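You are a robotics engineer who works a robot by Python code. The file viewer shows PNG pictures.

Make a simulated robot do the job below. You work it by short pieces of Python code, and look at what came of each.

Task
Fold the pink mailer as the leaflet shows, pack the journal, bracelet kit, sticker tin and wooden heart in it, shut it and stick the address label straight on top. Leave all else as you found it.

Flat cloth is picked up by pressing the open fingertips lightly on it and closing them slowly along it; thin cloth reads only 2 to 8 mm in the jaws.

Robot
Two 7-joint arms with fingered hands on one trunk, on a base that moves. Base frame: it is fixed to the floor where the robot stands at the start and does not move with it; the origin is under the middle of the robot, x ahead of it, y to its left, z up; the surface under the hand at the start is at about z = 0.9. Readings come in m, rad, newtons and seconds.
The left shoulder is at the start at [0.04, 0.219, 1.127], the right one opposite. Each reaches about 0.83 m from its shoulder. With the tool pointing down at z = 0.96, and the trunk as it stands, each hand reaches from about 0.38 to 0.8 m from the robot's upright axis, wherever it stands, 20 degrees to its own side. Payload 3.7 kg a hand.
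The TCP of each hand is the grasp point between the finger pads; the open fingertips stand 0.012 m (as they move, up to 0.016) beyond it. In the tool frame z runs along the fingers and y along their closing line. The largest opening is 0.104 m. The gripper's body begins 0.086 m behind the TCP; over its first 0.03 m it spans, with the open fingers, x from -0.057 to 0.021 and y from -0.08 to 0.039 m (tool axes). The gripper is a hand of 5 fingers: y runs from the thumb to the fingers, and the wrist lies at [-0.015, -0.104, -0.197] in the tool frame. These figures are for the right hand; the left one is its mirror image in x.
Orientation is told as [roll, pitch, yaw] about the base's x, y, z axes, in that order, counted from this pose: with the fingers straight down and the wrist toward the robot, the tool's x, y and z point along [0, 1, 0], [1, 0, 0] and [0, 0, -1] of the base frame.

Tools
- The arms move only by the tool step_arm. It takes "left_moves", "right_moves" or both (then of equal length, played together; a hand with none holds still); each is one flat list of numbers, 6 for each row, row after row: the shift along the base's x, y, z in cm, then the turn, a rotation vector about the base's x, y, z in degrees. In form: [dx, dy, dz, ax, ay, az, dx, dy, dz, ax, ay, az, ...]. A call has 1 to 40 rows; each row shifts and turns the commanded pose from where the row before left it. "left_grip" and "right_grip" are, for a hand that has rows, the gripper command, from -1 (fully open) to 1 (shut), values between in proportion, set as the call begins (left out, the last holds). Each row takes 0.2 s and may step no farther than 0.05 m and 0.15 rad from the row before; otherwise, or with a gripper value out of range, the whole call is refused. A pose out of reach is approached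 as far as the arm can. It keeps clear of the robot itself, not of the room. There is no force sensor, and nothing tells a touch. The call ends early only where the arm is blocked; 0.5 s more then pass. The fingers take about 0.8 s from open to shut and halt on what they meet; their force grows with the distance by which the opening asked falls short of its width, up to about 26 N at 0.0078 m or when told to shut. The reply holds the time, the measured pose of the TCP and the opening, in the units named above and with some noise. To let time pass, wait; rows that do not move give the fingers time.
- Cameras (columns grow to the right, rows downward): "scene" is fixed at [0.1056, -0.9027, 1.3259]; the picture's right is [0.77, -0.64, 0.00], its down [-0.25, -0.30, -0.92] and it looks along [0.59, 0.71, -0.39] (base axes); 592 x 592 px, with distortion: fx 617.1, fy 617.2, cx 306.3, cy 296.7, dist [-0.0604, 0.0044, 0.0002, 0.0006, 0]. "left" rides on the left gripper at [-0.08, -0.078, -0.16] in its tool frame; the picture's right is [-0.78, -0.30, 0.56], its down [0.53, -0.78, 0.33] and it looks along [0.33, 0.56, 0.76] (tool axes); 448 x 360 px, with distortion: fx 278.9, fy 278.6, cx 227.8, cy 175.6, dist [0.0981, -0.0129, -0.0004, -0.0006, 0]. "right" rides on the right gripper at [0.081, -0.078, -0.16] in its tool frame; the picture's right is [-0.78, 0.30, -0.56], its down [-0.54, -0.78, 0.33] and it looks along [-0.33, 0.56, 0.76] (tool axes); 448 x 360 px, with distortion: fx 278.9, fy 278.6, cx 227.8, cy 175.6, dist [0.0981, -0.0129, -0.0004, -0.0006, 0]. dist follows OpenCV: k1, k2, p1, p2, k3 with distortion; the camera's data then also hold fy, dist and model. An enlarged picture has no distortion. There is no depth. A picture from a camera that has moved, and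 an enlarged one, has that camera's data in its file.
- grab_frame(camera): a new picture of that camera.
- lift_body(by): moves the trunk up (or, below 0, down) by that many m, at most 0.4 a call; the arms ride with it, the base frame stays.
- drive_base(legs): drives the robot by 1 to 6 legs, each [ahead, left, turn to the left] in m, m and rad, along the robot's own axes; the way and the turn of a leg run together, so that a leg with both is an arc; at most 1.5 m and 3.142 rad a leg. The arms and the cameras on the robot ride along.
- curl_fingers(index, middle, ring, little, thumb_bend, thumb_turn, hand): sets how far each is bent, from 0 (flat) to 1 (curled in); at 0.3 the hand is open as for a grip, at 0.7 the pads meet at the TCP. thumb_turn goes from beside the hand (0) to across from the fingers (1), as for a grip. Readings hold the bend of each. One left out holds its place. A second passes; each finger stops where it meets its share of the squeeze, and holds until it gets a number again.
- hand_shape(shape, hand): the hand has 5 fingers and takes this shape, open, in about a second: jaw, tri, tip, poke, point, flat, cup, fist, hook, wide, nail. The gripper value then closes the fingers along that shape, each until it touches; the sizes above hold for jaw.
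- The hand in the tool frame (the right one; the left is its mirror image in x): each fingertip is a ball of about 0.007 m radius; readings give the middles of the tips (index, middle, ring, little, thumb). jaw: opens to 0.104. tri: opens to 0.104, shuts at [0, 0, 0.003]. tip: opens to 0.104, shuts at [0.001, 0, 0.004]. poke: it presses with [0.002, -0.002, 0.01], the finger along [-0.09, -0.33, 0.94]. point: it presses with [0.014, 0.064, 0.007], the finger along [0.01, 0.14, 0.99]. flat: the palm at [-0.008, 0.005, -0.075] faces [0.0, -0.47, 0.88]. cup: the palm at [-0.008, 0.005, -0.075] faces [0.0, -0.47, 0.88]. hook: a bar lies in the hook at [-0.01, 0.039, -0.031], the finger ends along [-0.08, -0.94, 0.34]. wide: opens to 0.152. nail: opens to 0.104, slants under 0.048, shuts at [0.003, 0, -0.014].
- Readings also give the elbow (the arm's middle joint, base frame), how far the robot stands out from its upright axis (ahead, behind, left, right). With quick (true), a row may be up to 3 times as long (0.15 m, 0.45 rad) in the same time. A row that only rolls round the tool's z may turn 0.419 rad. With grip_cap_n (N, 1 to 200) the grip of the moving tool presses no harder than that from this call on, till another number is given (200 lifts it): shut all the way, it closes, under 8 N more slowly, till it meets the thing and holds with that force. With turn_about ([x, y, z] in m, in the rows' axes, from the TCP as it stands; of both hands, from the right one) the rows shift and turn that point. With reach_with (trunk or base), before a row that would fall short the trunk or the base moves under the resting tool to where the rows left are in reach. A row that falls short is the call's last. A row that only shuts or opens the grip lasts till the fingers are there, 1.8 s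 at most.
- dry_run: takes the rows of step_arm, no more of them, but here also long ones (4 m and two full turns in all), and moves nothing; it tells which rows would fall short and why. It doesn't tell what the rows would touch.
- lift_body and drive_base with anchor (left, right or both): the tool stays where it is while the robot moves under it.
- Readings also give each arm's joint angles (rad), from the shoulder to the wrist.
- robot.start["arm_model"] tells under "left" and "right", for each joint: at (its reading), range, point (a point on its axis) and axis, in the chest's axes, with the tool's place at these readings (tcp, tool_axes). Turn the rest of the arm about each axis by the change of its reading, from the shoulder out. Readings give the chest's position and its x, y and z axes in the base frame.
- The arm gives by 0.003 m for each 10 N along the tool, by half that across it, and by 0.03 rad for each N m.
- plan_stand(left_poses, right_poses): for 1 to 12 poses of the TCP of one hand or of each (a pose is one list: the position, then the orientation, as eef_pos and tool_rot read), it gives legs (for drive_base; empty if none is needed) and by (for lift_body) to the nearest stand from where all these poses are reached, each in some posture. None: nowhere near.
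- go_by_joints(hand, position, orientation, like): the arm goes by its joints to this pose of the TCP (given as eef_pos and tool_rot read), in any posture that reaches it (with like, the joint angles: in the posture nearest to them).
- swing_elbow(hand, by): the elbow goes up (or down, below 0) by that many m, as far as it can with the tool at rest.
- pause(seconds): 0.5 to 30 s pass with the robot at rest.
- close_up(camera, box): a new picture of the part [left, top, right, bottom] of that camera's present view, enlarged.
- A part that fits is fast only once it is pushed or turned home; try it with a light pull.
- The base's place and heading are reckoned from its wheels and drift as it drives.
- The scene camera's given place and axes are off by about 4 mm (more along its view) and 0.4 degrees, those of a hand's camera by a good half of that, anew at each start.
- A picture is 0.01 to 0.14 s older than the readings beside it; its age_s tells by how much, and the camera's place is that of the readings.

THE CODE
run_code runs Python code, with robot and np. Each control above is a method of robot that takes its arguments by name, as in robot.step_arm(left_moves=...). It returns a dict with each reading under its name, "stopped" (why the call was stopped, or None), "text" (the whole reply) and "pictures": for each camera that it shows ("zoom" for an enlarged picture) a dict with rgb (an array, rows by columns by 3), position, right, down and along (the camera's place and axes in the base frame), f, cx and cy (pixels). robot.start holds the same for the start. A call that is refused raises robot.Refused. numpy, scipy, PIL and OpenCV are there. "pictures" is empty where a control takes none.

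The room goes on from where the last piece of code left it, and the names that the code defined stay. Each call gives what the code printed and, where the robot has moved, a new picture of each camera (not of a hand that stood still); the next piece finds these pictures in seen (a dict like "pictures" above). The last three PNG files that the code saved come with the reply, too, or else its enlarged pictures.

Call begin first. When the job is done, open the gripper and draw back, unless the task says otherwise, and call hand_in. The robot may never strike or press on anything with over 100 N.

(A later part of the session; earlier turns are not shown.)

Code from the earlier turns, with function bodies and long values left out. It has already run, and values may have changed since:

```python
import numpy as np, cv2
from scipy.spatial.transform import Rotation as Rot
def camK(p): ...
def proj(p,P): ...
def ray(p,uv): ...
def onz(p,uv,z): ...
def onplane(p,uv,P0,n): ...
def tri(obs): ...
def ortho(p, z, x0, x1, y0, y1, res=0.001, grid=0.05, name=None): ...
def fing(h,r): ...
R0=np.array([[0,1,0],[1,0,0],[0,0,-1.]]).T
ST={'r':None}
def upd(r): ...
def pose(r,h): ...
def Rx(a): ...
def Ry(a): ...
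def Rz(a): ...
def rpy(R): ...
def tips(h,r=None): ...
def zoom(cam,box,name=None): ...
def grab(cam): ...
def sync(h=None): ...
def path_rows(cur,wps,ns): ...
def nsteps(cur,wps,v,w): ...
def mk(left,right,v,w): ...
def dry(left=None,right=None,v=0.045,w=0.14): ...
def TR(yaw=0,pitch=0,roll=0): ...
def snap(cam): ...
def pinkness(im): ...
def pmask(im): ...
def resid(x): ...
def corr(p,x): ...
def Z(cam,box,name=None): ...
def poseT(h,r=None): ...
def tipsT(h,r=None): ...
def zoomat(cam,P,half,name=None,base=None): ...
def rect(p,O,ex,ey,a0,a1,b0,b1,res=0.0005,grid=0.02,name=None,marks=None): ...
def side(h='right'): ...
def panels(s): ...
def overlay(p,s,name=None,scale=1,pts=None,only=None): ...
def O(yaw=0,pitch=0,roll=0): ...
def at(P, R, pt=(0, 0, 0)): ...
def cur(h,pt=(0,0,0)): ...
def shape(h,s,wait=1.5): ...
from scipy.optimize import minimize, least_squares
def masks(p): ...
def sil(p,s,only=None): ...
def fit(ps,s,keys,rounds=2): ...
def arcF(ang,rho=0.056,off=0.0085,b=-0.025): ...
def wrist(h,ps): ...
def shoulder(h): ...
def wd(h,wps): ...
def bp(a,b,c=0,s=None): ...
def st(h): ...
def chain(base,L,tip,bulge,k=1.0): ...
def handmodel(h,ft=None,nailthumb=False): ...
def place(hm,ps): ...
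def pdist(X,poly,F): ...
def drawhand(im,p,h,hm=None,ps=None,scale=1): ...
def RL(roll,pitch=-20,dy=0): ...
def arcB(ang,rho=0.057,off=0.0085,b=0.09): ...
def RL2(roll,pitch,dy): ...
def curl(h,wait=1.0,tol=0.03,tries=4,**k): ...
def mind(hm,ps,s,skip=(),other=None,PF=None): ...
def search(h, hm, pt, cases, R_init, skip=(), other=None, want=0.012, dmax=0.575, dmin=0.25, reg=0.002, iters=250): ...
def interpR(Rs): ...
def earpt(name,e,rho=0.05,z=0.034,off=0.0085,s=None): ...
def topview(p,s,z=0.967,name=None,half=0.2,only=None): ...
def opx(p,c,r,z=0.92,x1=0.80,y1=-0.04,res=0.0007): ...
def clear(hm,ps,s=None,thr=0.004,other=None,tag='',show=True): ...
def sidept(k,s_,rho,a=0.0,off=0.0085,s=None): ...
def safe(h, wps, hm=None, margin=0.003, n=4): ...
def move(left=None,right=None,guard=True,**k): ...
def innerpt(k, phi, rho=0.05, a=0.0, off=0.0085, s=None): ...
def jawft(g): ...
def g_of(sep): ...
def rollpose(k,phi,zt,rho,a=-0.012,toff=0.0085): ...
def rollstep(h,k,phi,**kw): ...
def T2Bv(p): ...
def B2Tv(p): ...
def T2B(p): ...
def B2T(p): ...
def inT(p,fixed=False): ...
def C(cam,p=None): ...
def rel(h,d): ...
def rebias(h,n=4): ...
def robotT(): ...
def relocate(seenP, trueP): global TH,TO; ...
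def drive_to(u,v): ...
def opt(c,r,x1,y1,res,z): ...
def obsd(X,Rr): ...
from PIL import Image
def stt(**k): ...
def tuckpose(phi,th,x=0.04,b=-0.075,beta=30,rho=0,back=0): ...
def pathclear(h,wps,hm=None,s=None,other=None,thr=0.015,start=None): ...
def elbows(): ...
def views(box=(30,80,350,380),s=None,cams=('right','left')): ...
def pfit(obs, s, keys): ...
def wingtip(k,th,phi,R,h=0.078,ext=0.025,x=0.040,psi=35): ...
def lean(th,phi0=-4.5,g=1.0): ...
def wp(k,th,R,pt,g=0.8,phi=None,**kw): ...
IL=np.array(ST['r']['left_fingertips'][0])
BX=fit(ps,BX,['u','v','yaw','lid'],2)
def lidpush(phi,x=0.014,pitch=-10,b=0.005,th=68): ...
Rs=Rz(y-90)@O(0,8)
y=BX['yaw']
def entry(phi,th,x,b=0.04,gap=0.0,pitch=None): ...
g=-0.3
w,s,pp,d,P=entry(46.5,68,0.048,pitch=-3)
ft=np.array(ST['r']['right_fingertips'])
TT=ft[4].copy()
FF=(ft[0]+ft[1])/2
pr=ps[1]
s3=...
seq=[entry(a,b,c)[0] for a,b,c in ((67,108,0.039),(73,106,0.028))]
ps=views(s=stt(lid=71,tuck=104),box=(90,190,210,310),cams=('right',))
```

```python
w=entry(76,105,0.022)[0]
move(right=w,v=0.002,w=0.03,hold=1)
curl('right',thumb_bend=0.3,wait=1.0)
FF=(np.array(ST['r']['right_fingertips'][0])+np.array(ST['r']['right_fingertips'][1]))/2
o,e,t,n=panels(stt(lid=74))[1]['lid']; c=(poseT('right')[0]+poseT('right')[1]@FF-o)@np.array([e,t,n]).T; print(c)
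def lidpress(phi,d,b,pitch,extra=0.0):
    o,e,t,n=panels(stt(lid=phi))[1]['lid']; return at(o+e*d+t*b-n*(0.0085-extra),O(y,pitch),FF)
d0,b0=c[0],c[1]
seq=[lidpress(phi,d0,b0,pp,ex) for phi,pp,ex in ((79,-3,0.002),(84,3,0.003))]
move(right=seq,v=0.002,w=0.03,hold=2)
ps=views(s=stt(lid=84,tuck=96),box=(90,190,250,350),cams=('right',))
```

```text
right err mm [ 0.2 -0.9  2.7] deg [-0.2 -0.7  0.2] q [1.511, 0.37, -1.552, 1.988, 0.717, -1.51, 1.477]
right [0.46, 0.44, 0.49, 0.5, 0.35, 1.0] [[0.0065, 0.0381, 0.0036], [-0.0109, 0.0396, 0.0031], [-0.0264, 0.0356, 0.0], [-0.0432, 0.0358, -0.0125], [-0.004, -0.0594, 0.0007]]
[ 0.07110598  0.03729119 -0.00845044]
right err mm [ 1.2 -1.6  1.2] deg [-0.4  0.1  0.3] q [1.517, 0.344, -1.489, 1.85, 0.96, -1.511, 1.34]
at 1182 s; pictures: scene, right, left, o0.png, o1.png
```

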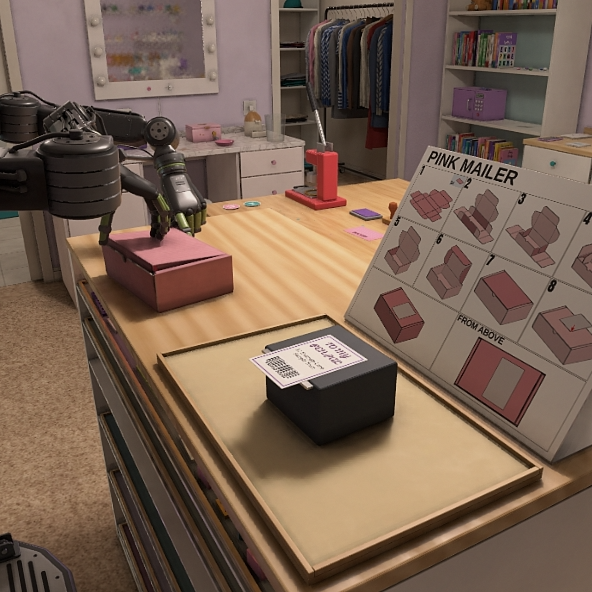

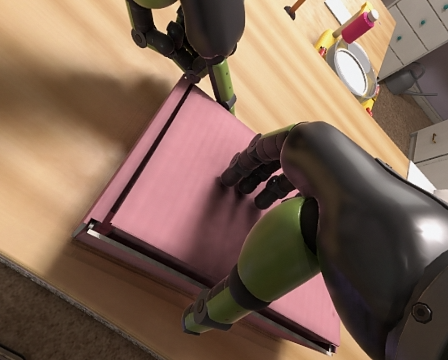

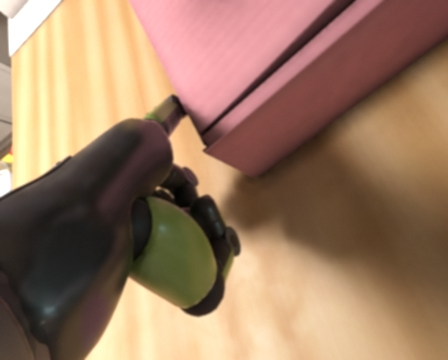

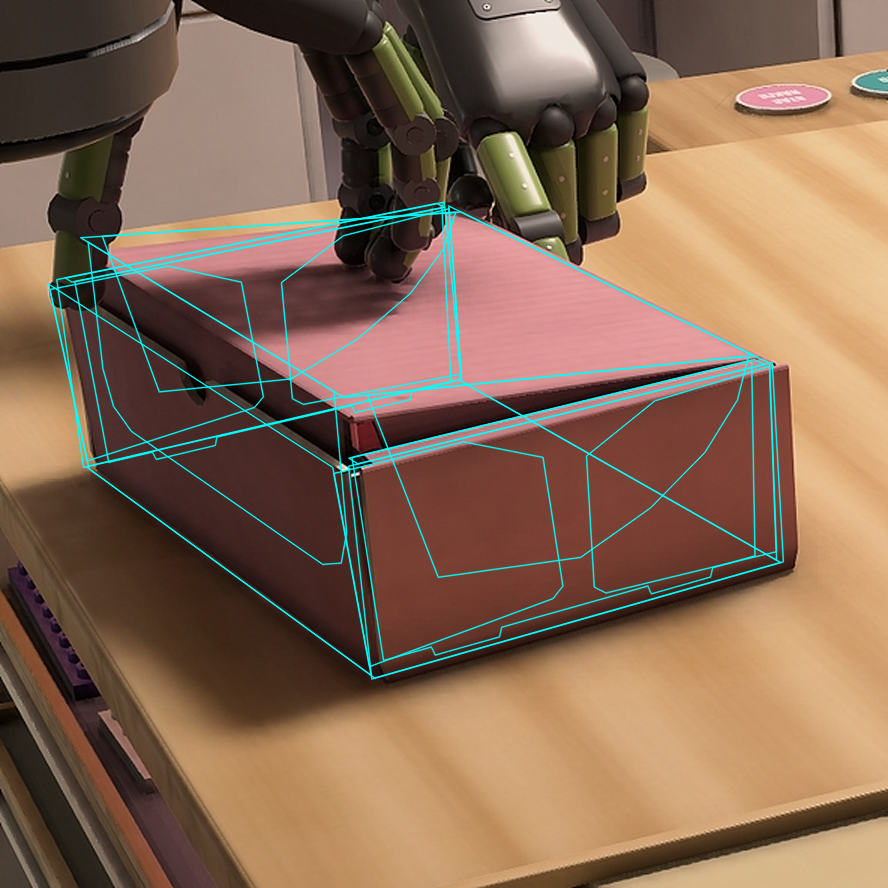

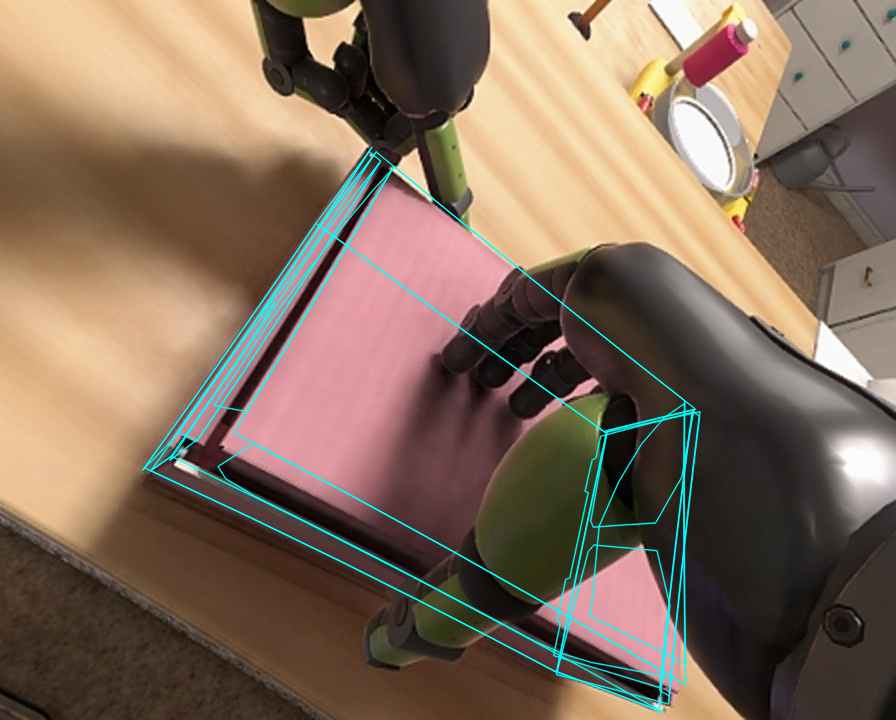

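```python
seq=[lidpress(phi,d0,b0,pp,ex) for phi,pp,ex in ((88,6,0.003),(91,8,0.005))]
move(right=seq,v=0.0015,w=0.03,hold=8)
Z('scene',[90,190,250,350],'o0.png')
move(right=rel('right',(0,0,0.045)),v=0.004,hold=8)
Z('scene',[90,190,250,350],'o1.png')
p=C('right'); Image.fromarray(p['rgb']).resize((896,720)).save('o2.png')
```

```text
right err mm [ 1.8 -1.   2.8] deg [ 0.1 -0.4  0.3] q [1.508, 0.328, -1.473, 1.784, 1.033, -1.515, 1.286]
right err mm [ 0.9 -0.9  0.7] deg [-0.1  0.1  0.4] q [1.593, 0.319, -1.429, 1.763, 1.136, -1.566, 1.258]
at 1188 s; pictures: scene, right, o0.png, o1.png, o2.png
```

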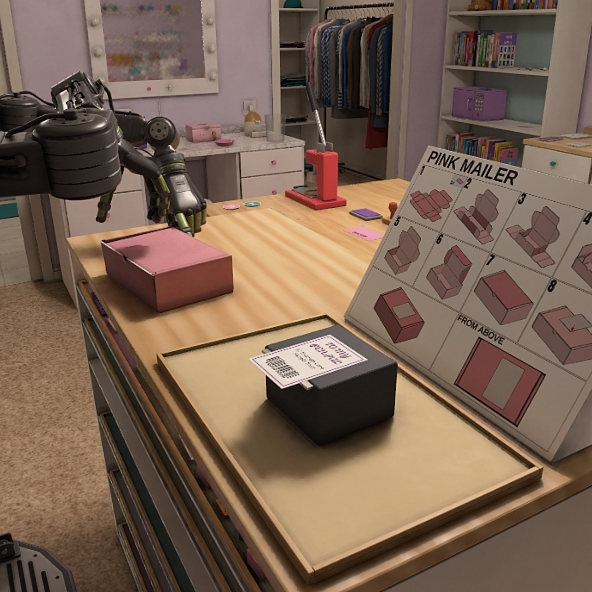

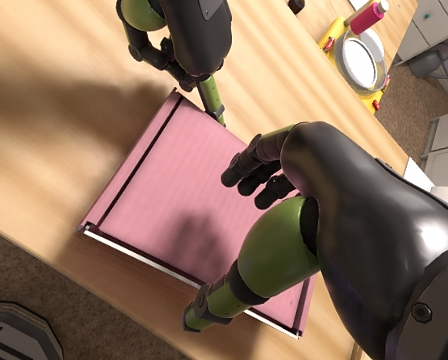

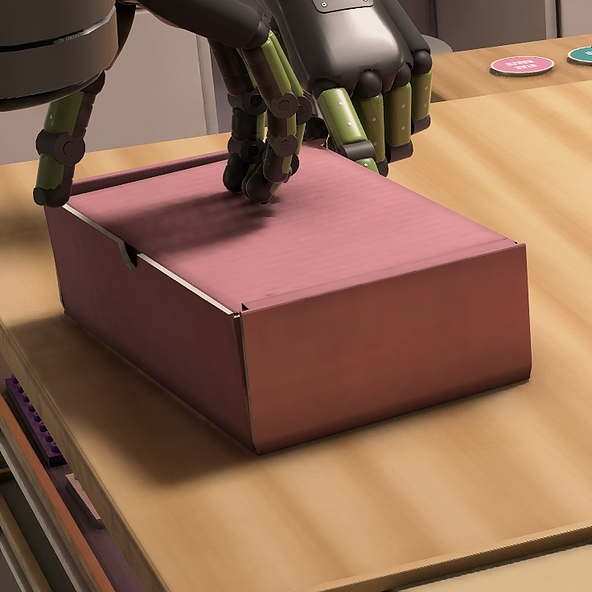

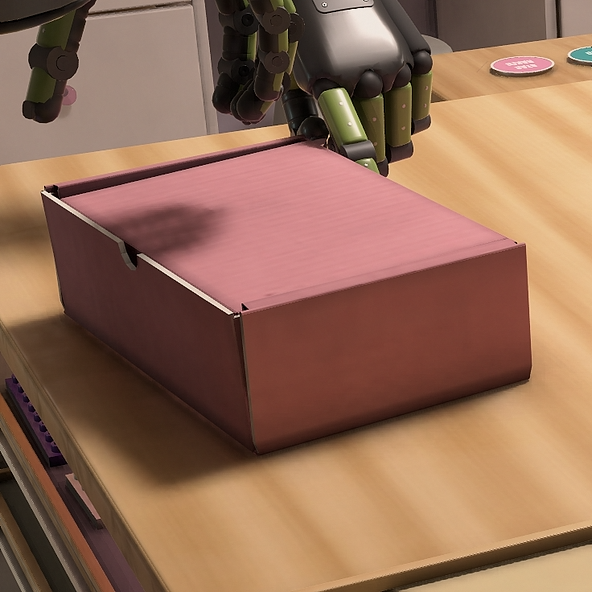

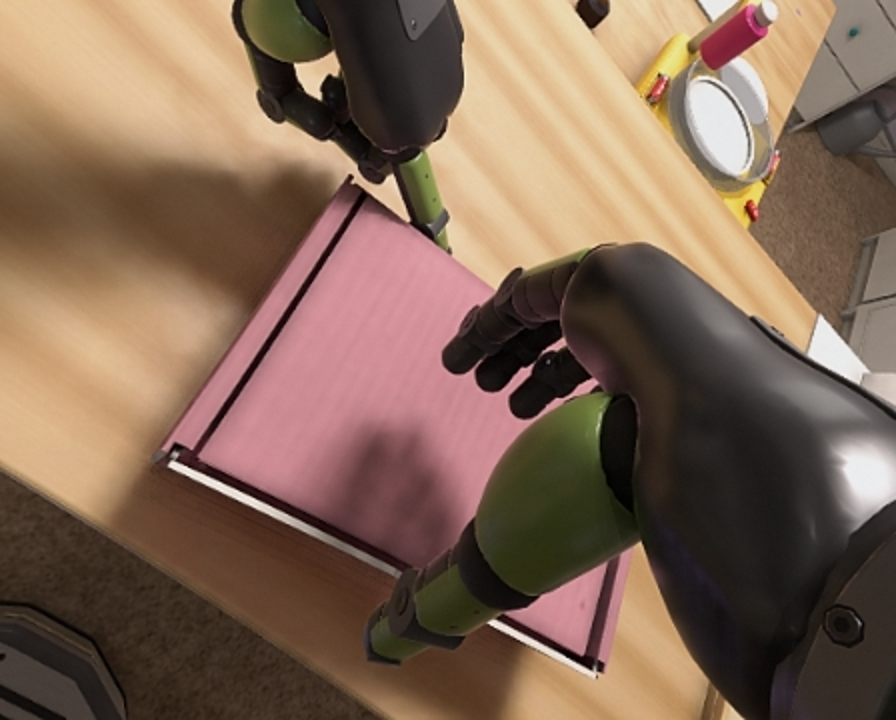

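```python
BX.update(lid=91,tuck=90,wL=90,wR=90)
move(left=[rel('left',Rz(y)@np.array([0.012,0.0,0.003])),at(bp(0.10,0.11,0.11),Rs,IL)],v=0.012)
move(left=at(bp(0.0,0.22,0.16),O(y-40,0),IL),v=0.025,w=0.1)
move(right=at(bp(-0.02,-0.05,0.19),O(y,0)),v=0.02,rg=-0.5)
Z('scene',[235,315,385,405],'o0.png')
Z('scene',[440,320,570,450],'o1.png')
Z('scene',[515,285,592,375],'o2.png')
```

```text
left err mm [-2.4  1.5 -0.9] deg [ 0.1  0.2 -0.2] q [1.635, 0.531, -1.625, 0.89, 2.086, -1.374, -1.157]
left err mm [-1.8 -1.2 -2.5] deg [ 0.   0.1 -0.1] q [1.805, 1.386, -1.656, 2.232, 1.485, -1.044, 0.351]
right err mm [ 1.  -1.5 -0.4] deg [-0.2  0.4  0.3] q [1.665, 0.571, -1.328, 1.855, 1.154, -1.545, 1.086]
at 1196 s; pictures: scene, right, left, o0.png, o1.png, o2.png
```

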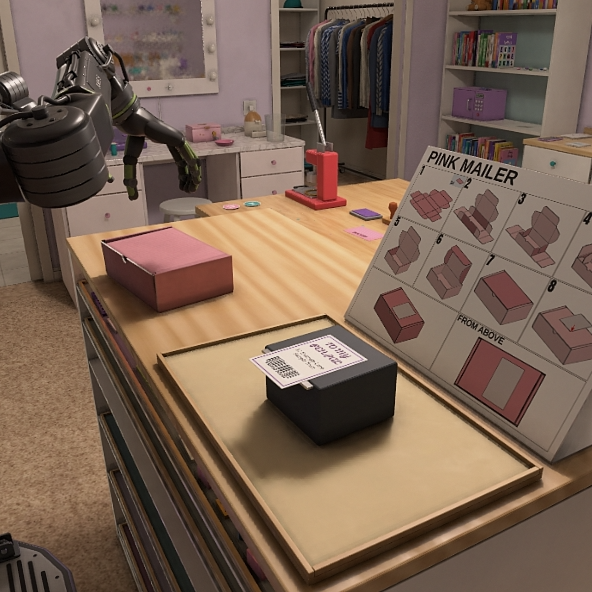

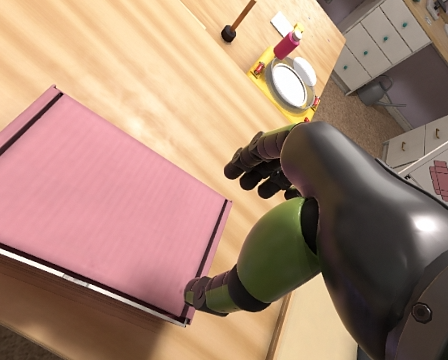

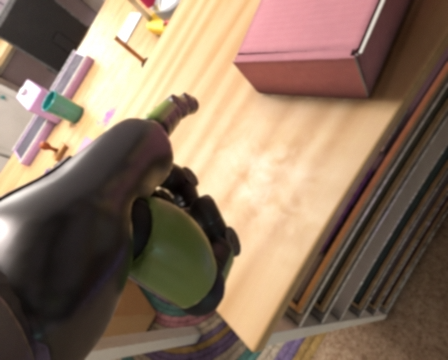

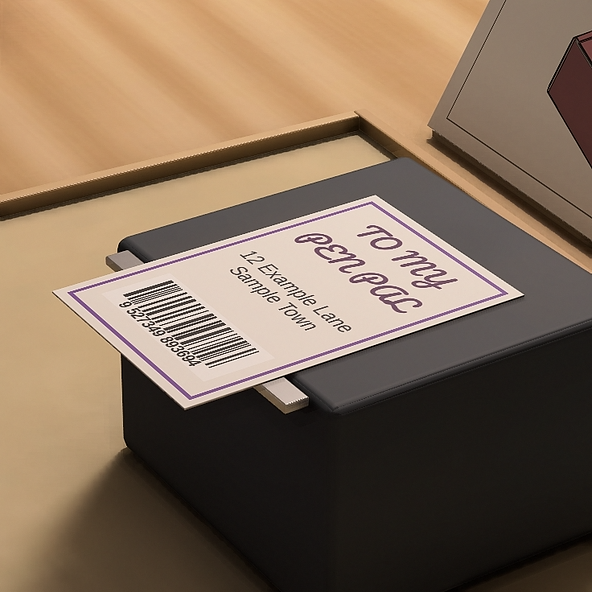

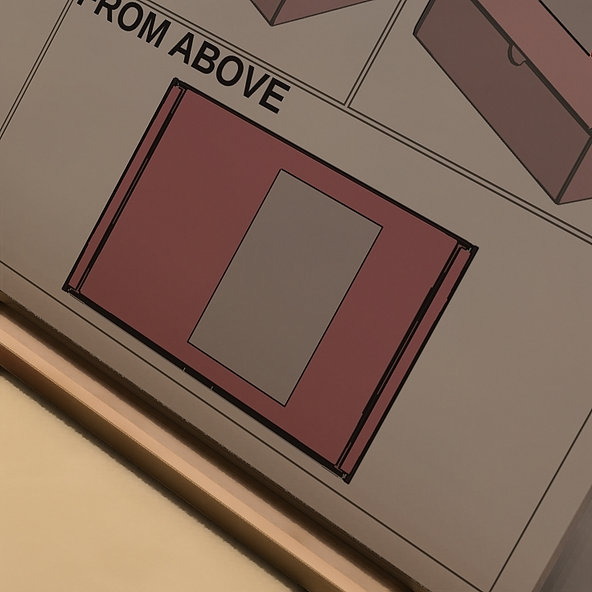

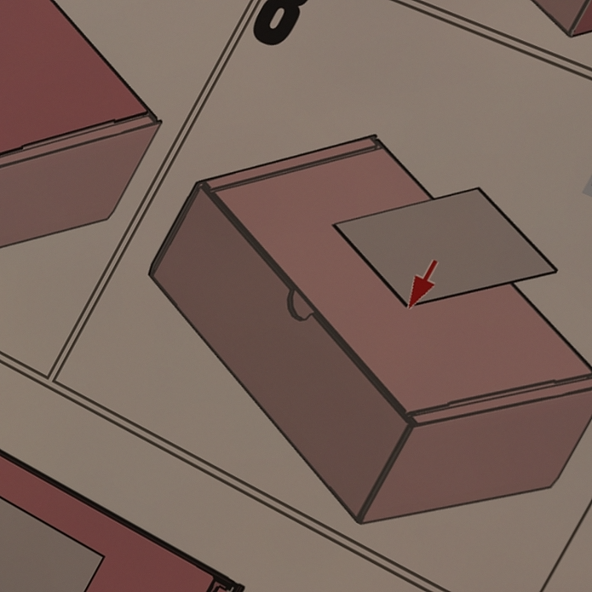

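```python
pz=Z('scene',[440,320,570,450])
src_=np.float32([(177,79),(478,249),(349,483),(63,290)])
Wd,Dp=230,147
dst=np.float32([(0,0),(Wd,0),(Wd,Dp),(0,Dp)])
Hm=cv2.getPerspectiveTransform(src_,dst)
L=cv2.perspectiveTransform(np.float32([[(281,170),(383,227),(286,405),(189,342),(185,369),(212,388)]]),Hm)[0]
print(np.round(L,1), 'centre',L[:4].mean(0)-np.array([Wd/2,Dp/2]))
S=np.array([[3.4,0,50],[0,3.4,50],[0,0,1]])
im=cv2.warpPerspective(pz['rgb'],S@Hm,(880,600),flags=cv2.INTER_CUBIC)
im=(255*(im/255.)**0.6).astype(np.uint8); Image.fromarray(im).save('o0.png')
Z('scene',[365,275,440,350],'o1.png')
```

```text
[[ 95.8  16.4]
 [172.4  15.5]
 [172.7 130.2]
 [ 96.8 130.8]
 [103.2 145.4]
 [125.2 145.8]] centre [19.39477539 -0.28043365]
at 1196 s; pictures: o0.png, o1.png
```

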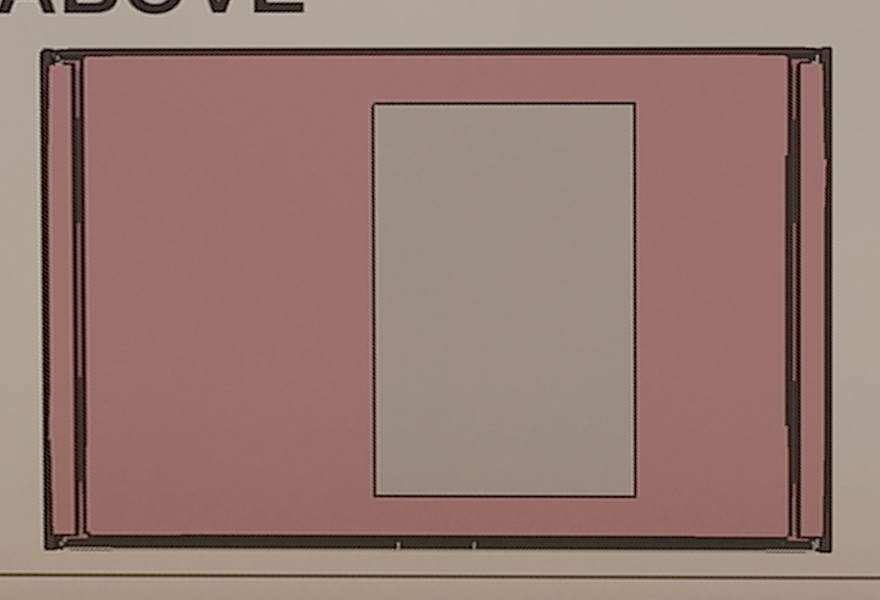

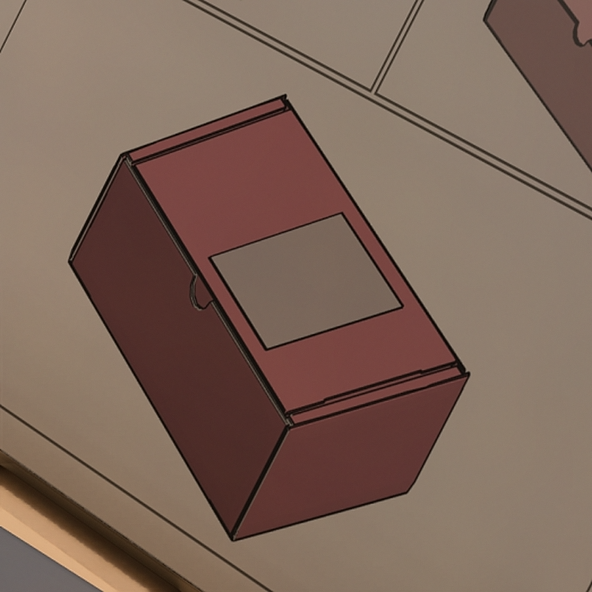

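```python
move(right=at(bp(-0.04,-0.09,0.20),O(y,0)),v=0.02,hold=2)
pBox=C('right'); BX=fit([pBox,C('left')],BX,['u','v','yaw'],2)
c=bp(0,0,0); Rb=Rz(BX['yaw'])
rect(pBox,[c[0],c[1],0.970],-Rb[:,1],-Rb[:,0],-0.135,0.135,-0.095,0.095,res=0.0003,grid=0.02,name='o0.png')
W=[at((0.48,-0.10,1.11),O(0,0)),at((0.50,-0.38,1.09),O(-15,0))]
print(dry(right=W)['text'][:150]); move(right=W,v=0.03,hold=2)
shape('right','tri',1.0)
pL=C('right'); ortho(pL,0.9837,0.46,0.70,-0.44,-0.20,0.0003,0.02,'o1.png')
```

```text
right err mm [-0.5 -2.6 -0.3] deg [-0.2  0.4  0.3] q [1.684, 0.712, -1.304, 1.944, 1.215, -1.543, 1.04]
{'u': 0.5511, 'v': 0.1898, 'yaw': 10.1}
every row is in reach
right fingertips at the last pose, as now bent (base frame): [[0.465, -0.476, 1.086], [0.458, -0.491, 1.086], [0.451, -0.506, 1.09], [0.445, -0.521, 1.105], [0.379, -0.442, 1.087]]
every row is in reach
right fingertips at the last pose, as now bent (base frame): [[0.465, -0.476, 1.086], [0.458, -0.491, 1.086], [0.451, -0.506, 1.
right err mm [ 0.7 -1.8  0.9] deg [0.  0.4 0.3] q [1.525, 1.477, -1.141, 1.396, 1.391, -1.316, 0.162]
right tri [0.31, 0.3, 0.95, 0.96, 0.3, 0.97] [[0.0093, 0.0575, 0.0032], [-0.0084, 0.0591, 0.0035], [-0.025, -0.0072, -0.0543], [-0.0364, -0.0083, -0.0612], [0.0, -0.06, 0.0019]]
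at 1204 s; pictures: scene, right, o0.png, o1.png
```

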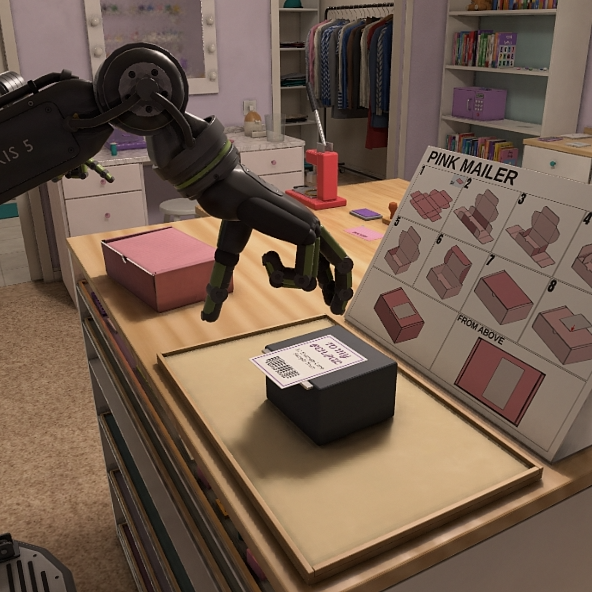

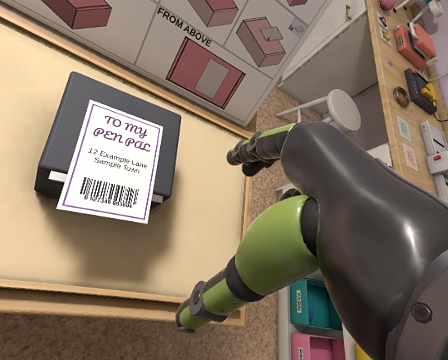

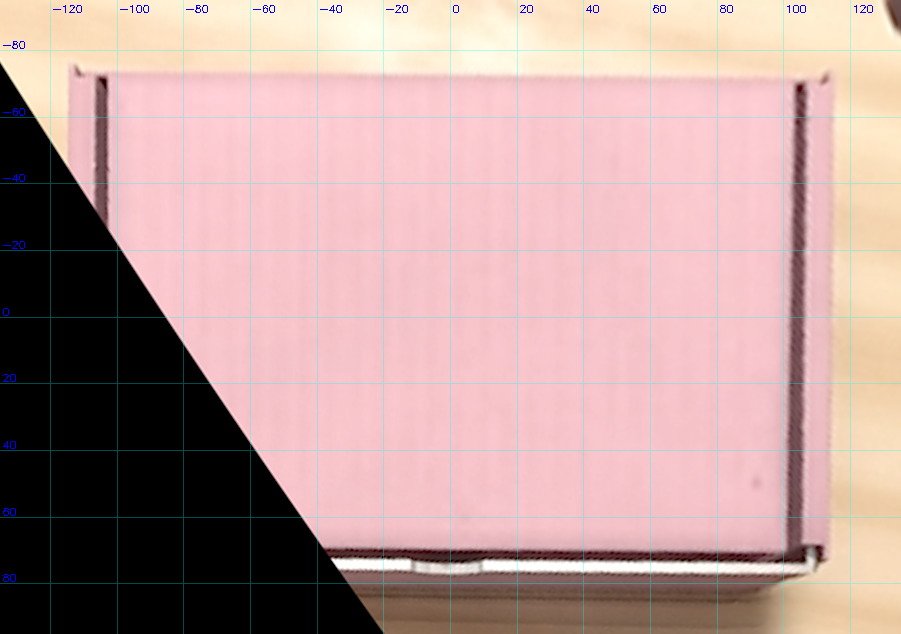

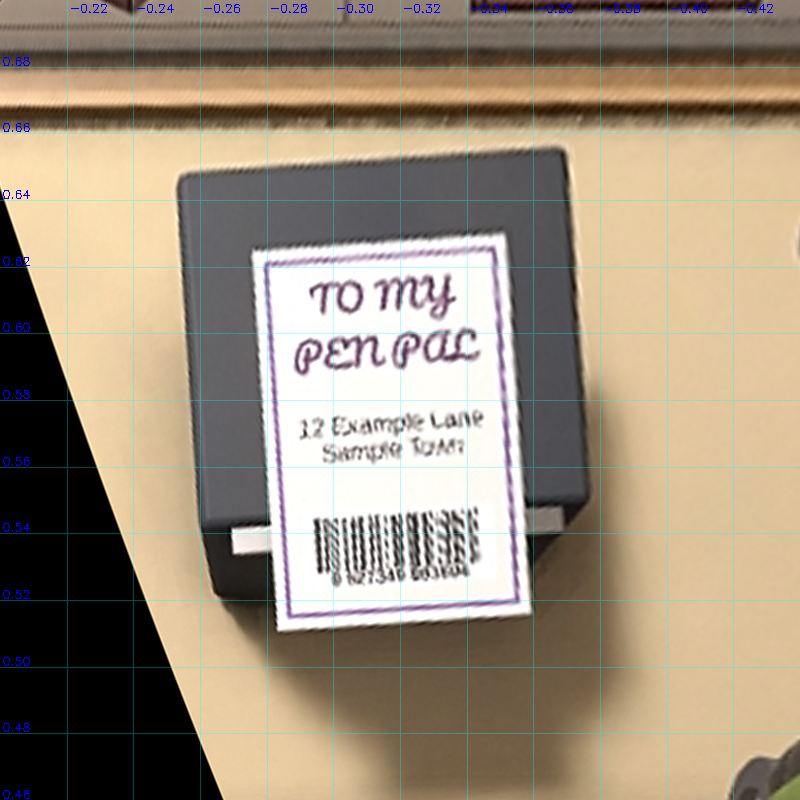

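```python
BX.update(yaw=9.7); y=BX['yaw']
LN=np.array([0.5134,-0.3215,0.9837]); Ly=4.0; dL=Rz(Ly)@np.array([1,0,0])
RL=O(Ly,-90); print(np.round(RL,2))
hmT2=handmodel('right',np.array([[0.0089,0.022,0.0047],[-0.0093,0.022,0.0039],[-0.025,-0.0052,-0.0654],[-0.0378,-0.0053,-0.07],[-0.0004,-0.022,0.0027]]))
Wp=[at((0.46,-0.33,1.10),O(0,-30)),at((0.45,-0.325,1.05),O(Ly,-65)),at(LN-dL*0.05+[0,0,0.01],RL),at(LN+dL*0.008,RL)]
pathclear('right',Wp,hm=hmT2,thr=0.03); wd('right',Wp)
Rp=O(y,-75); Pp=bp(-0.045,-0.02,0.07+0.028)
Wq=[at(LN+dL*0.0+[0,0,0.05],RL),at((0.50,-0.1,1.05),O(6,-82)),at(Pp+[0,0,0.03],Rp),at(Pp,Rp)]
wd('right',Wq)
for k in range(1,9):
    W_,rows=mk(None,(Wp+Wq)[:k],0.2,0.6)
    d=robot.dry_run(right_moves=[float(x) for r_ in rows['right'] for x in r_]); print(k,d['text'][:400].split('right fingertips')[0])
```

```text
[[-0.07  0.    1.  ]
 [ 1.    0.    0.07]
 [ 0.    1.   -0.  ]]
right 0 
right 1 
right 2 
right 3 thumbT/BLOCK:-8 thumb1/TRAY:16 thenar/table:23 flange/table:25 palm/table:27
  wrist [ 0.271 -0.345  1.219] d 0.390
  wrist [ 0.229 -0.355  1.039] d 0.402
  wrist [ 0.268 -0.354  0.89 ] d 0.488
  wrist [ 0.326 -0.35   0.88 ] d 0.516
  wrist [ 0.318 -0.35   0.93 ] d 0.486
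  wrist [ 0.293 -0.137  0.974] d 0.324
  wrist [0.299 0.111 0.979] d 0.324
  wrist [0.299 0.111 0.949] d 0.343
1 every row is in reach

2 every row is in reach

3 every row is in reach

4 every row is in reach

5 every row is in reach

6 every row is in reach

7 right hand would fall short: row 10 (row 10: the arm would meet the robot's body; short by 0.055 m and 0.017 rad; another posture of the arm reaches the last pose; with reach_with the robot looks for a place from which the rows are in reach)

8 right hand would fall short: row 10 (row 10: the arm would meet the robot's body; short by 0.055 m and 0.017 rad; another posture of the arm reaches the last pose; with reach_with the robot looks for a place from which the rows are in reach)
at 1204 s; pictures: scene
```

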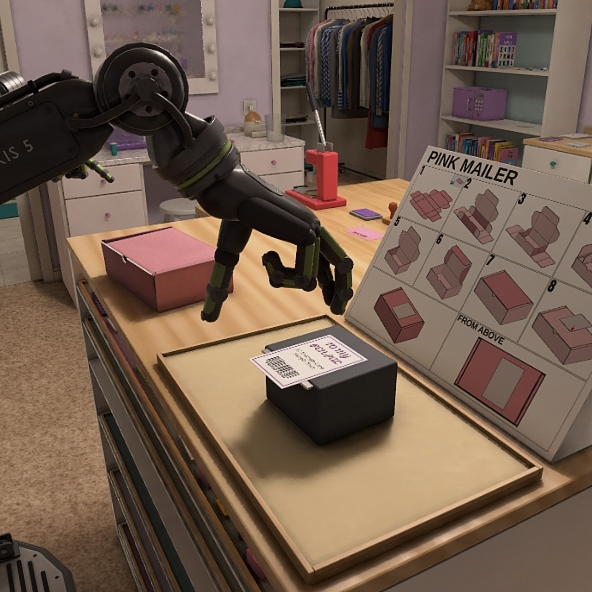

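```python
move(right=Wp[:2],v=0.025,w=0.1,rg=0.35); print(elbows())
move(right=at(LN-dL*0.045,RL),v=0.015,w=0.08,hold=1); print(elbows(),ST['r']['right_grip_width']); rebias('right',3)
print(np.round(tipsT('right'),4))
Z('scene',[170,290,340,460],'o0.png')
p=C('right'); 
LABn=np.array([[0.6247,-0.2756,0.9837],[0.6301,-0.3515,0.9837],[0.5161,-0.3593,0.9837],[0.5107,-0.2837,0.9837]])
overlay(p,BX,'o1.png',2,pts=LABn)
```

```text
right err mm [0.9 1.3 1. ] deg [-0.3  0.2 -0.1] q [2.67, 2.468, -2.269, 1.843, 2.248, -0.501, -1.283]
{'left': [0.144, 0.737, 1.197], 'right': [-0.021, -0.223, 0.96]}
right hand would fall short: row 4, 5, 6 (row 4: joint 2, 5 at its end (1 is at the shoulder); short by 0.006 m and 0.035 rad; another posture of the arm reaches the last pose; with reach_with the robot looks for a place from which the rows are in reach)
right fingertips at the last pose, as now bent (base frame): [[0.406, -0.393, 1.007], [0.403, -0.411, 1.008], [0.343, -0.42, 0.976], [0.335, -0.431, 0.976], [0.403, -0.402, 0.959]]
Traceback (most recent call last):
  File "code169", line 3, in <module>
    move(right=at(LN-dL*0.045,RL),v=0.015,w=0.08,hold=1); print(elbows(),ST['r']['right_grip_width']); rebias('right',3)
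    ~~~~^^^^^^^^^^^^^^^^^^^^^^^^^^^^^^^^^^^^^^^^^^^^^^^^
RuntimeError: not in reach
at 1208 s; pictures: scene, right
```

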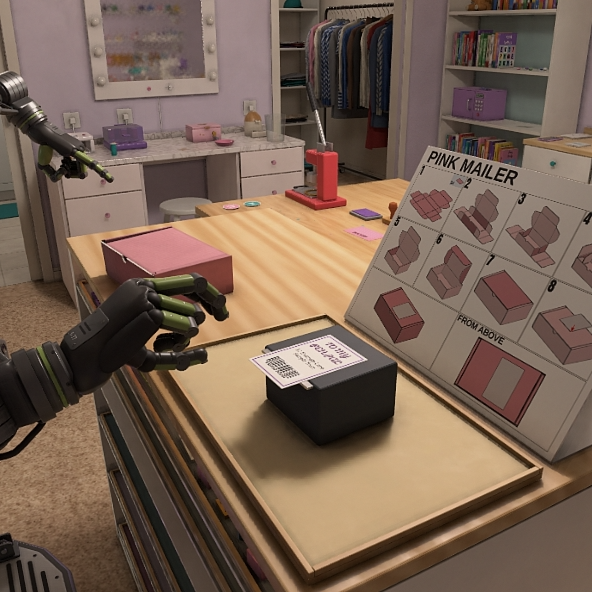

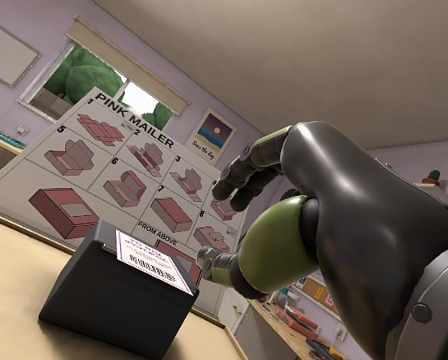

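```python
am=robot.start['arm_model']['right']
print(am if not isinstance(am,dict) else {k:(v if k!='joints' else None) for k,v in am.items()})
```

```text
{'at': [1.64043, 1.23412, -0.60161, 1.76924, 1.46189, -2.01289, 0.41975], 'range': [[-1.15192, 2.96706], [-0.40143, 2.56563], [-2.56563, 2.56563], [0.03491, 2.51327], [-2.86234, 2.86234], [-2.00713, 2.00713], [-3.00197, 3.00197]], 'point': [[0.0383, -0.1484, 0.0009], [0.0383, -0.217, 0.0011], [0.0697, -0.3068, 0.0035], [0.1523, -0.5126, 0.0263], [0.1981, -0.4956, 0.1087], [0.2778, -0.4217, 0.2756], [0.311, -0.4219, 0.2317]], 'axis': [[0.0, -1.0, 0.0019], [0.071, -0.0019, -0.9975], [0.3294, -0.9438, 0.0253], [-0.8164, -0.2713, 0.5098], [0.4001, 0.3709, 0.8381], [0.3252, -0.9124, 0.2485], [0.6033, -0.0022, -0.7975]], 'slides': [False, False, False, False, False, False, False], 'tcp': [0.3826, -0.4073, 0.0785], 'tool_axes': [[-0.0003, 1.0, -0.003], [1.0, 0.0003, 0.0018], [0.0018, -0.003, -1.0]]}
at 1208 s; pictures: none, as the robot has not moved
```

```python
H24='''
def fk(h,q):
    am=robot.start['arm_model'][h]; R=np.eye(3); t=np.zeros(3); pts=[]
    for i in range(7):
        p=np.array(am['point'][i]); ax=np.array(am['axis'][i]); ax/=np.linalg.norm(ax)
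        pts.append(R@p+t); Ri=Rot.from_rotvec(ax*(q[i]-am['at'][i])).as_matrix()
        t=R@(p-Ri@p)+t; R=R@Ri
    return R@np.array(am['tcp'])+t,R@np.array(am['tool_axes']).T,np.array(pts)
def ik(h,P,R,q0,chest,wq=0.01):
    # P,R in the table frame; chest: its place in the table frame (heading 0)
    rg=np.array(robot.start['arm_model'][h]['range']); mid=rg.mean(1); half=(rg[:,1]-rg[:,0])/2
    def res(q):
        p,Rr,_=fk(h,q); return np.r_[(p+chest-P)*10,Rot.from_matrix(Rr@R.T).as_rotvec()*2,wq*(q-q0)]
    o=least_squares(res,np.clip(q0,rg[:,0]+1e-3,rg[:,1]-1e-3),bounds=(rg[:,0],rg[:,1]))
    q=o.x; return q,np.linalg.norm(o.fun[:6]),np.minimum(q-rg[:,0],rg[:,1]-q).min(),fk(h,q)[2]+chest
'''
open('helpers24.py','w').write(H24); exec(H24)
ch=B2T(ST['r']['chest position']); print(ch,robotT())
p,R,pts=fk('right',ST['r']['right_joint angles']); print(p+ch,poseT('right')[0],pts[3]+ch,elbows())
rng=np.random.default_rng(0)
def scan(P,R,chest,n=14):
    out=[]
    for q1 in np.linspace(-0.8,2.6,n):
        for q5 in (2.3,-0.8):
            q,e,m,pts=ik('right',P,R,np.array([q1,0.8,-0.5 if q1<1.5 else -1.8,1.7,q5,-0.5,-1.2 if q5>0 else 1.9]),chest)
            if e<0.01 and not any(np.abs(q-o[0]).max()<0.3 for o in out): out.append((q,m,pts[3]))
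    for q,m,el in sorted(out,key=lambda o:-o[1])[:5]: print('   ',np.round(q,2),'margin %.2f'%m,'elbow',np.round(el-chest,2))
for dv,dz in ((0,0),(-0.25,0),(-0.25,-0.1),(0,-0.1)):
    print('pick',dv,dz); scan(LN+dL*0.008,RL,ch+[0,dv,dz])
for dv,dz in ((0.2,0),(0.2,-0.1)):
    print('place',dv,dz); scan(Pp,Rp,ch+[0,dv,dz])
```

```text
[0.03322677 0.20739293 1.1789    ] (array([0.0347, 0.209 ]), np.float64(0.36))
[ 0.44461676 -0.32662206  1.05299004] [ 0.450902   -0.32368475  1.051     ] [-0.02508685 -0.21986872  0.96206966] {'left': [0.144, 0.737, 1.197], 'right': [-0.021, -0.223, 0.96]}
pick 0 0
    [ 1.05  1.28 -2.05  1.24  1.65  1.63  0.11] margin 0.38 elbow [ 0.13 -0.52 -0.06]
    [ 0.04  0.47  0.59  1.24  2.79 -0.95 -2.18] margin 0.07 elbow [ 0.07 -0.37 -0.28]
pick -0.25 0
    [ 0.08  0.94 -0.73  1.83  1.28  1.12 -0.64] margin 0.68 elbow [ 0.07 -0.47 -0.19]
    [ 0.21  1.01 -0.92  1.83 -1.77 -1.22  2.48] margin 0.53 elbow [ 0.09 -0.48 -0.17]
    [-0.01  0.87 -0.59  1.83 -1.94 -1.03  2.54] margin 0.46 elbow [ 0.05 -0.45 -0.21]
    [ 0.83  1.09 -1.74  1.83  1.61  1.56 -0.69] margin 0.45 elbow [ 0.16 -0.49 -0.11]
    [ 1.    1.06 -1.95  1.83 -1.47 -1.65  2.45] margin 0.36 elbow [ 0.18 -0.49 -0.1 ]
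pick -0.25 -0.1
    [ 1.2   1.25 -1.91  2.11 -1.37 -1.46  2.35] margin 0.40 elbow [ 0.15 -0.51 -0.05]
    [-0.06  0.92 -0.34  2.11 -1.69 -0.79  2.32] margin 0.40 elbow [ 0.05 -0.47 -0.2 ]
    [ 0.18  1.14 -0.71  2.11 -1.55 -1.06  2.3 ] margin 0.40 elbow [ 0.08 -0.5  -0.14]
    [-0.07  0.02  0.31  2.11  2.23 -0.34 -1.98] margin 0.40 elbow [ 0.03 -0.23 -0.32]
    [ 1.33  1.23 -2.08  2.11  1.8   1.51 -0.78] margin 0.40 elbow [ 0.16 -0.51 -0.04]
pick 0 -0.1
    [ 1.43  1.53 -2.13  1.52  1.53  1.34  0.07] margin 0.44 elbow [ 0.07 -0.53 -0.01]
    [ 0.03  0.52  0.65  1.52  2.64 -0.7  -1.91] margin 0.22 elbow [ 0.06 -0.39 -0.27]
    [ 1.77  1.51 -2.49  1.52  1.56  1.37  0.07] margin 0.07 elbow [ 0.07 -0.53 -0.01]
place 0.2 0
    [ 1.12  1.21 -1.97  2.12 -1.32 -1.33  2.35] margin 0.39 elbow [ 0.15 -0.51 -0.06]
    [ 0.13  1.13 -0.8   2.12 -1.48 -0.93  2.27] margin 0.39 elbow [ 0.07 -0.5  -0.14]
    [-0.16  0.91 -0.38  2.12 -1.61 -0.64  2.26] margin 0.39 elbow [ 0.02 -0.46 -0.2 ]
    [-0.25  0.17  0.17  2.12  2.1  -0.22 -1.79] margin 0.39 elbow [-0.02 -0.28 -0.31]
    [ 1.24  1.19 -2.11  2.12  1.85  1.38 -0.78] margin 0.39 elbow [ 0.16 -0.51 -0.05]
place 0.2 -0.1
    [ 1.67  1.33 -2.26  2.35 -1.08 -1.21  2.25] margin 0.17 elbow [ 0.13 -0.52 -0.  ]
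    [ 1.34  1.37 -1.89  2.35 -1.09 -1.13  2.21] margin 0.17 elbow [ 0.12 -0.52 -0.02]
    [-0.14  0.81 -0.07  2.35  2.26  0.42 -1.57] margin 0.17 elbow [ 0.03 -0.45 -0.22]
    [ 1.58  1.35 -2.15  2.35  2.06  1.19 -0.9 ] margin 0.17 elbow [ 0.12 -0.52 -0.01]
    [ 0.51  1.35 -1.    2.35 -1.1  -0.98  2.11] margin 0.17 elbow [ 0.09 -0.52 -0.07]
at 1208 s; pictures: none, as the robot has not moved
```

```python
r=upd(robot.swing_elbow(hand='right',by=0.17)); print(r['stopped'],elbows(),r['right_joint angles'],poseT('right')[0])
d=dry(right=[at(LN-dL*0.045,RL),at(LN+dL*0.008,RL)]); print(d['text'][:400])
```

```text
None {'left': [0.145, 0.735, 1.194], 'right': [-0.042, -0.253, 1.009]} [2.468, 2.337, -2.299, 1.843, 2.765, -0.372, -1.688] [ 0.45089479 -0.3241946   1.051     ]
right hand would fall short: row 3, 4, 6 (row 3: joint 2, 5 at its end (1 is at the shoulder); short by 0.011 m and 0.07 rad; another posture of the arm reaches the last pose; with reach_with the robot looks for a place from which the rows are in reach)
right fingertips at the last pose, as now bent (base frame): [[0.459, -0.399, 1.007], [0.456, -0.417, 1.008], [0.396, -0.426, 0.976], [0.388, -0.437, 0.976], [0.456, -0.408, 0.959]]
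right hand would fall short: row 3, 4, 6 (row 3: joint 2, 5 at its end (1 is at the shoulder); short by 0.011 m and 0.07 rad; another posture of the arm reaches the last pose; with reach_with the robot looks for a place from which the rows are in reach)
right fingertips at the last pose, as now bent (base frame): [[0.459, -0.399, 1.007], [0.456, -0.417, 1.008], [0.396, -0.426, 0.976], [0.388, -0.4
at 1209 s; pictures: scene
```

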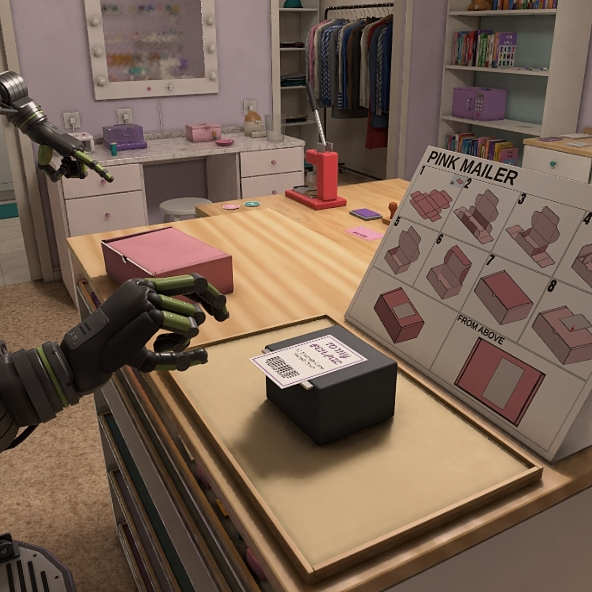

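```python
move(right=at((0.44,-0.33,1.18),O(2,-40)),v=0.025,w=0.1); print(elbows())
qa=np.array(ST['r']['right_joint angles']); ch=B2T(ST['r']['chest position'])
Pt=np.array([0.45,-0.325,1.14])
for q0 in ([1.05,1.28,-2.05,1.24,1.65,1.63,0.11],[1.5,1.5,-2.0,1.7,1.5,1.0,0.0],[1.8,1.6,-2.0,1.7,1.5,1.0,0.0]):
    qb,e,m,pts=ik('right',Pt,RL,np.array(q0),ch); print(np.round(qb,2),round(e,4),round(m,2),np.round(pts[3],2))
    for f in np.linspace(0,1,6):
        p,R,pts=fk('right',qa+(qb-qa)*f); print('    ',np.round(p+ch,3),np.round(pts[6]+ch,3),np.round(pts[3]+ch,2))
```

```text
right err mm [ 0.2 -1.1  0.4] deg [-0.2  0.2  0. ] q [1.143, 2.112, -1.084, 1.913, 2.365, -0.311, -0.576]
{'left': [0.145, 0.735, 1.194], 'right': [-0.053, -0.295, 1.25]}
[ 1.12  1.82 -1.74  1.78  1.46  1.27  0.1 ] 0.0001 0.73 [ 0.02 -0.32  1.21]
     [ 0.434 -0.332  1.182] [ 0.281 -0.351  1.254] [-0.06 -0.29  1.25]
     [ 0.459 -0.376  1.166] [ 0.297 -0.368  1.216] [-0.04 -0.3   1.24]
     [ 0.473 -0.399  1.157] [ 0.306 -0.376  1.178] [-0.03 -0.31  1.23]
     [ 0.478 -0.397  1.152] [ 0.31  -0.375  1.141] [-0.01 -0.31  1.22]
     [ 0.472 -0.37   1.148] [ 0.308 -0.366  1.104] [ 0.   -0.32  1.21]
     [ 0.45  -0.325  1.14 ] [ 0.298 -0.351  1.069] [ 0.02 -0.32  1.21]
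[ 1.47  1.85 -2.    1.78  1.38  1.16  0.12] 0.0 0.57 [ 0.   -0.32  1.18]
     [ 0.434 -0.332  1.182] [ 0.281 -0.351  1.254] [-0.06 -0.29  1.25]
     [ 0.453 -0.38   1.165] [ 0.29  -0.371  1.213] [-0.05 -0.3   1.23]
     [ 0.464 -0.405  1.154] [ 0.297 -0.381  1.174] [-0.04 -0.31  1.22]
     [ 0.469 -0.402  1.149] [ 0.302 -0.379  1.137] [-0.03 -0.31  1.2 ]
     [ 0.466 -0.374  1.145] [ 0.302 -0.368  1.102] [-0.01 -0.32  1.19]
     [ 0.45  -0.325  1.14 ] [ 0.298 -0.351  1.069] [ 0.   -0.32  1.18]
[ 1.65  1.88 -2.11  1.78  1.33  1.1   0.13] 0.0 0.45 [-0.01 -0.32  1.17]
     [ 0.434 -0.332  1.182] [ 0.281 -0.351  1.254] [-0.06 -0.29  1.25]
     [ 0.449 -0.382  1.164] [ 0.287 -0.373  1.213] [-0.05 -0.3   1.23]
     [ 0.459 -0.408  1.153] [ 0.292 -0.383  1.173] [-0.04 -0.3   1.21]
     [ 0.464 -0.406  1.148] [ 0.297 -0.382  1.135] [-0.03 -0.31  1.19]
     [ 0.463 -0.376  1.145] [ 0.299 -0.37   1.101] [-0.02 -0.31  1.18]
     [ 0.45  -0.325  1.14 ] [ 0.298 -0.351  1.069] [-0.01 -0.32  1.17]
at 1210 s; pictures: scene, right
```

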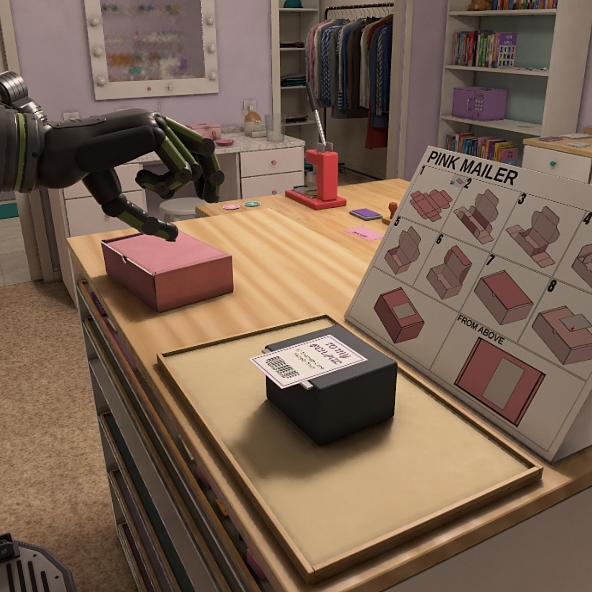

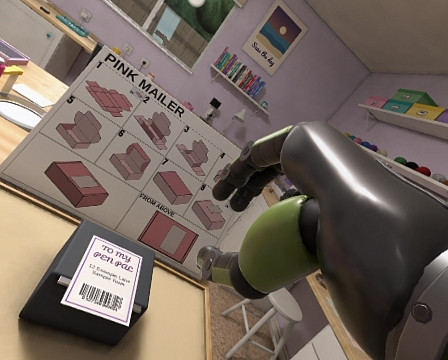

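```python
def rpy(Rb): return Rot.from_matrix(Rb@R0.T).as_euler('xyz')
print(rpy(pose(ST['r'],'right')[1]),ST['r']['right_tool_rot'])
Rt=O(Ly,-85); w=at(Pt,Rt); qb,e,m,pts=ik('right',Pt,Rt,np.array([1.12,1.82,-1.74,1.78,1.46,1.27,0.1]),ch); print(np.round(qb,2),rpy(w[1]))
r=upd(robot.go_by_joints(hand='right',position=[float(x) for x in w[0]],orientation=[float(x) for x in rpy(w[1])],like=[float(x) for x in qb])); print(r['stopped'],r['right_joint angles'],elbows())
sync('right'); print(np.round(poseT('right')[0],3),np.round(poseT('right')[1],2))
W_,rows=mk(None,[at(LN-dL*0.05+[0,0,0.05],RL),at(LN-dL*0.045,RL),at(LN+dL*0.008,RL)],0.015,0.08)
print(robot.dry_run(right_moves=[float(x) for r_ in rows['right'] for x in r_])['text'][:300])
```

```text
[-0.005 -0.695 -0.145] [-0.005, -0.695, -0.145]
[ 1.11  1.87 -1.69  1.82  1.45  1.15  0.12] [ 1.31838984e-16 -1.48352986e+00 -1.13446401e-01]
Traceback (most recent call last):
  File "code174", line 5, in <module>
    r=upd(robot.go_by_joints(hand='right',position=[float(x) for x in w[0]],orientation=[float(x) for x in rpy(w[1])],like=[float(x) for x in qb])); print(r['stopped'],r['right_joint angles'],elbows())
          ~~~~~~~~~~~~~~~~~~^^^^^^^^^^^^^^^^^^^^^^^^^^^^^^^^^^^^^^^^^^^^^^^^^^^^^^^^^^^^^^^^^^^^^^^^^^^^^^^^^^^^^^^^^^^^^^^^^^^^^^^^^^^^^^^^^^^^^^
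Refused: it found no way there; nothing moved
at 1210 s; pictures: scene
```

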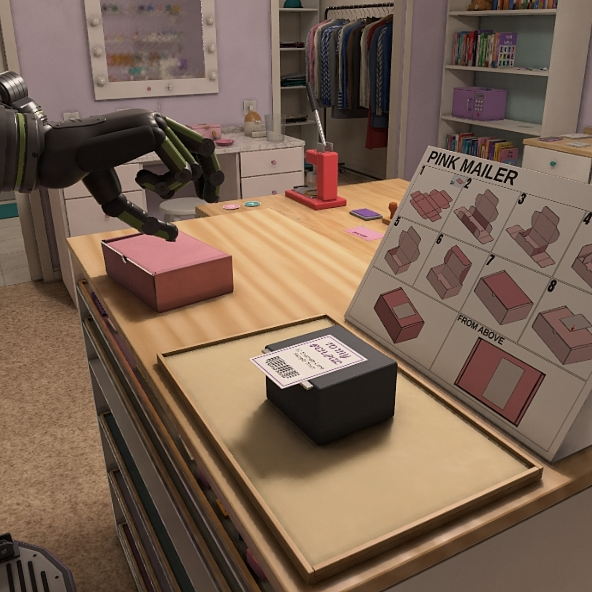

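```python
p0,R0_,_=fk('right',qa); off=poseT('right')[0]-(p0+ch)
Wf=[]
for f in np.linspace(0,1,9)[1:]:
    p,R,_=fk('right',qa+(qb-qa)*f); Wf.append(at(p+ch+off,R))
Wend=[at(LN-dL*0.05+[0,0,0.07],RL),at(LN-dL*0.045,RL),at(LN+dL*0.008,RL)]
for k in (2,4,6,8,9,10,11):
    W_,rows=mk(None,(Wf+Wend)[:k],0.025,0.1)
    d=robot.dry_run(right_moves=[float(x) for r_ in rows['right'] for x in r_]); print(k,len(rows['right']),d['text'][:400].split('right fingertips')[0])
```

```text
2 4 every row is in reach

4 8 every row is in reach

6 12 every row is in reach

8 16 every row is in reach

9 20 every row is in reach

10 23 every row is in reach

11 26 every row is in reach
at 1210 s; pictures: scene
```

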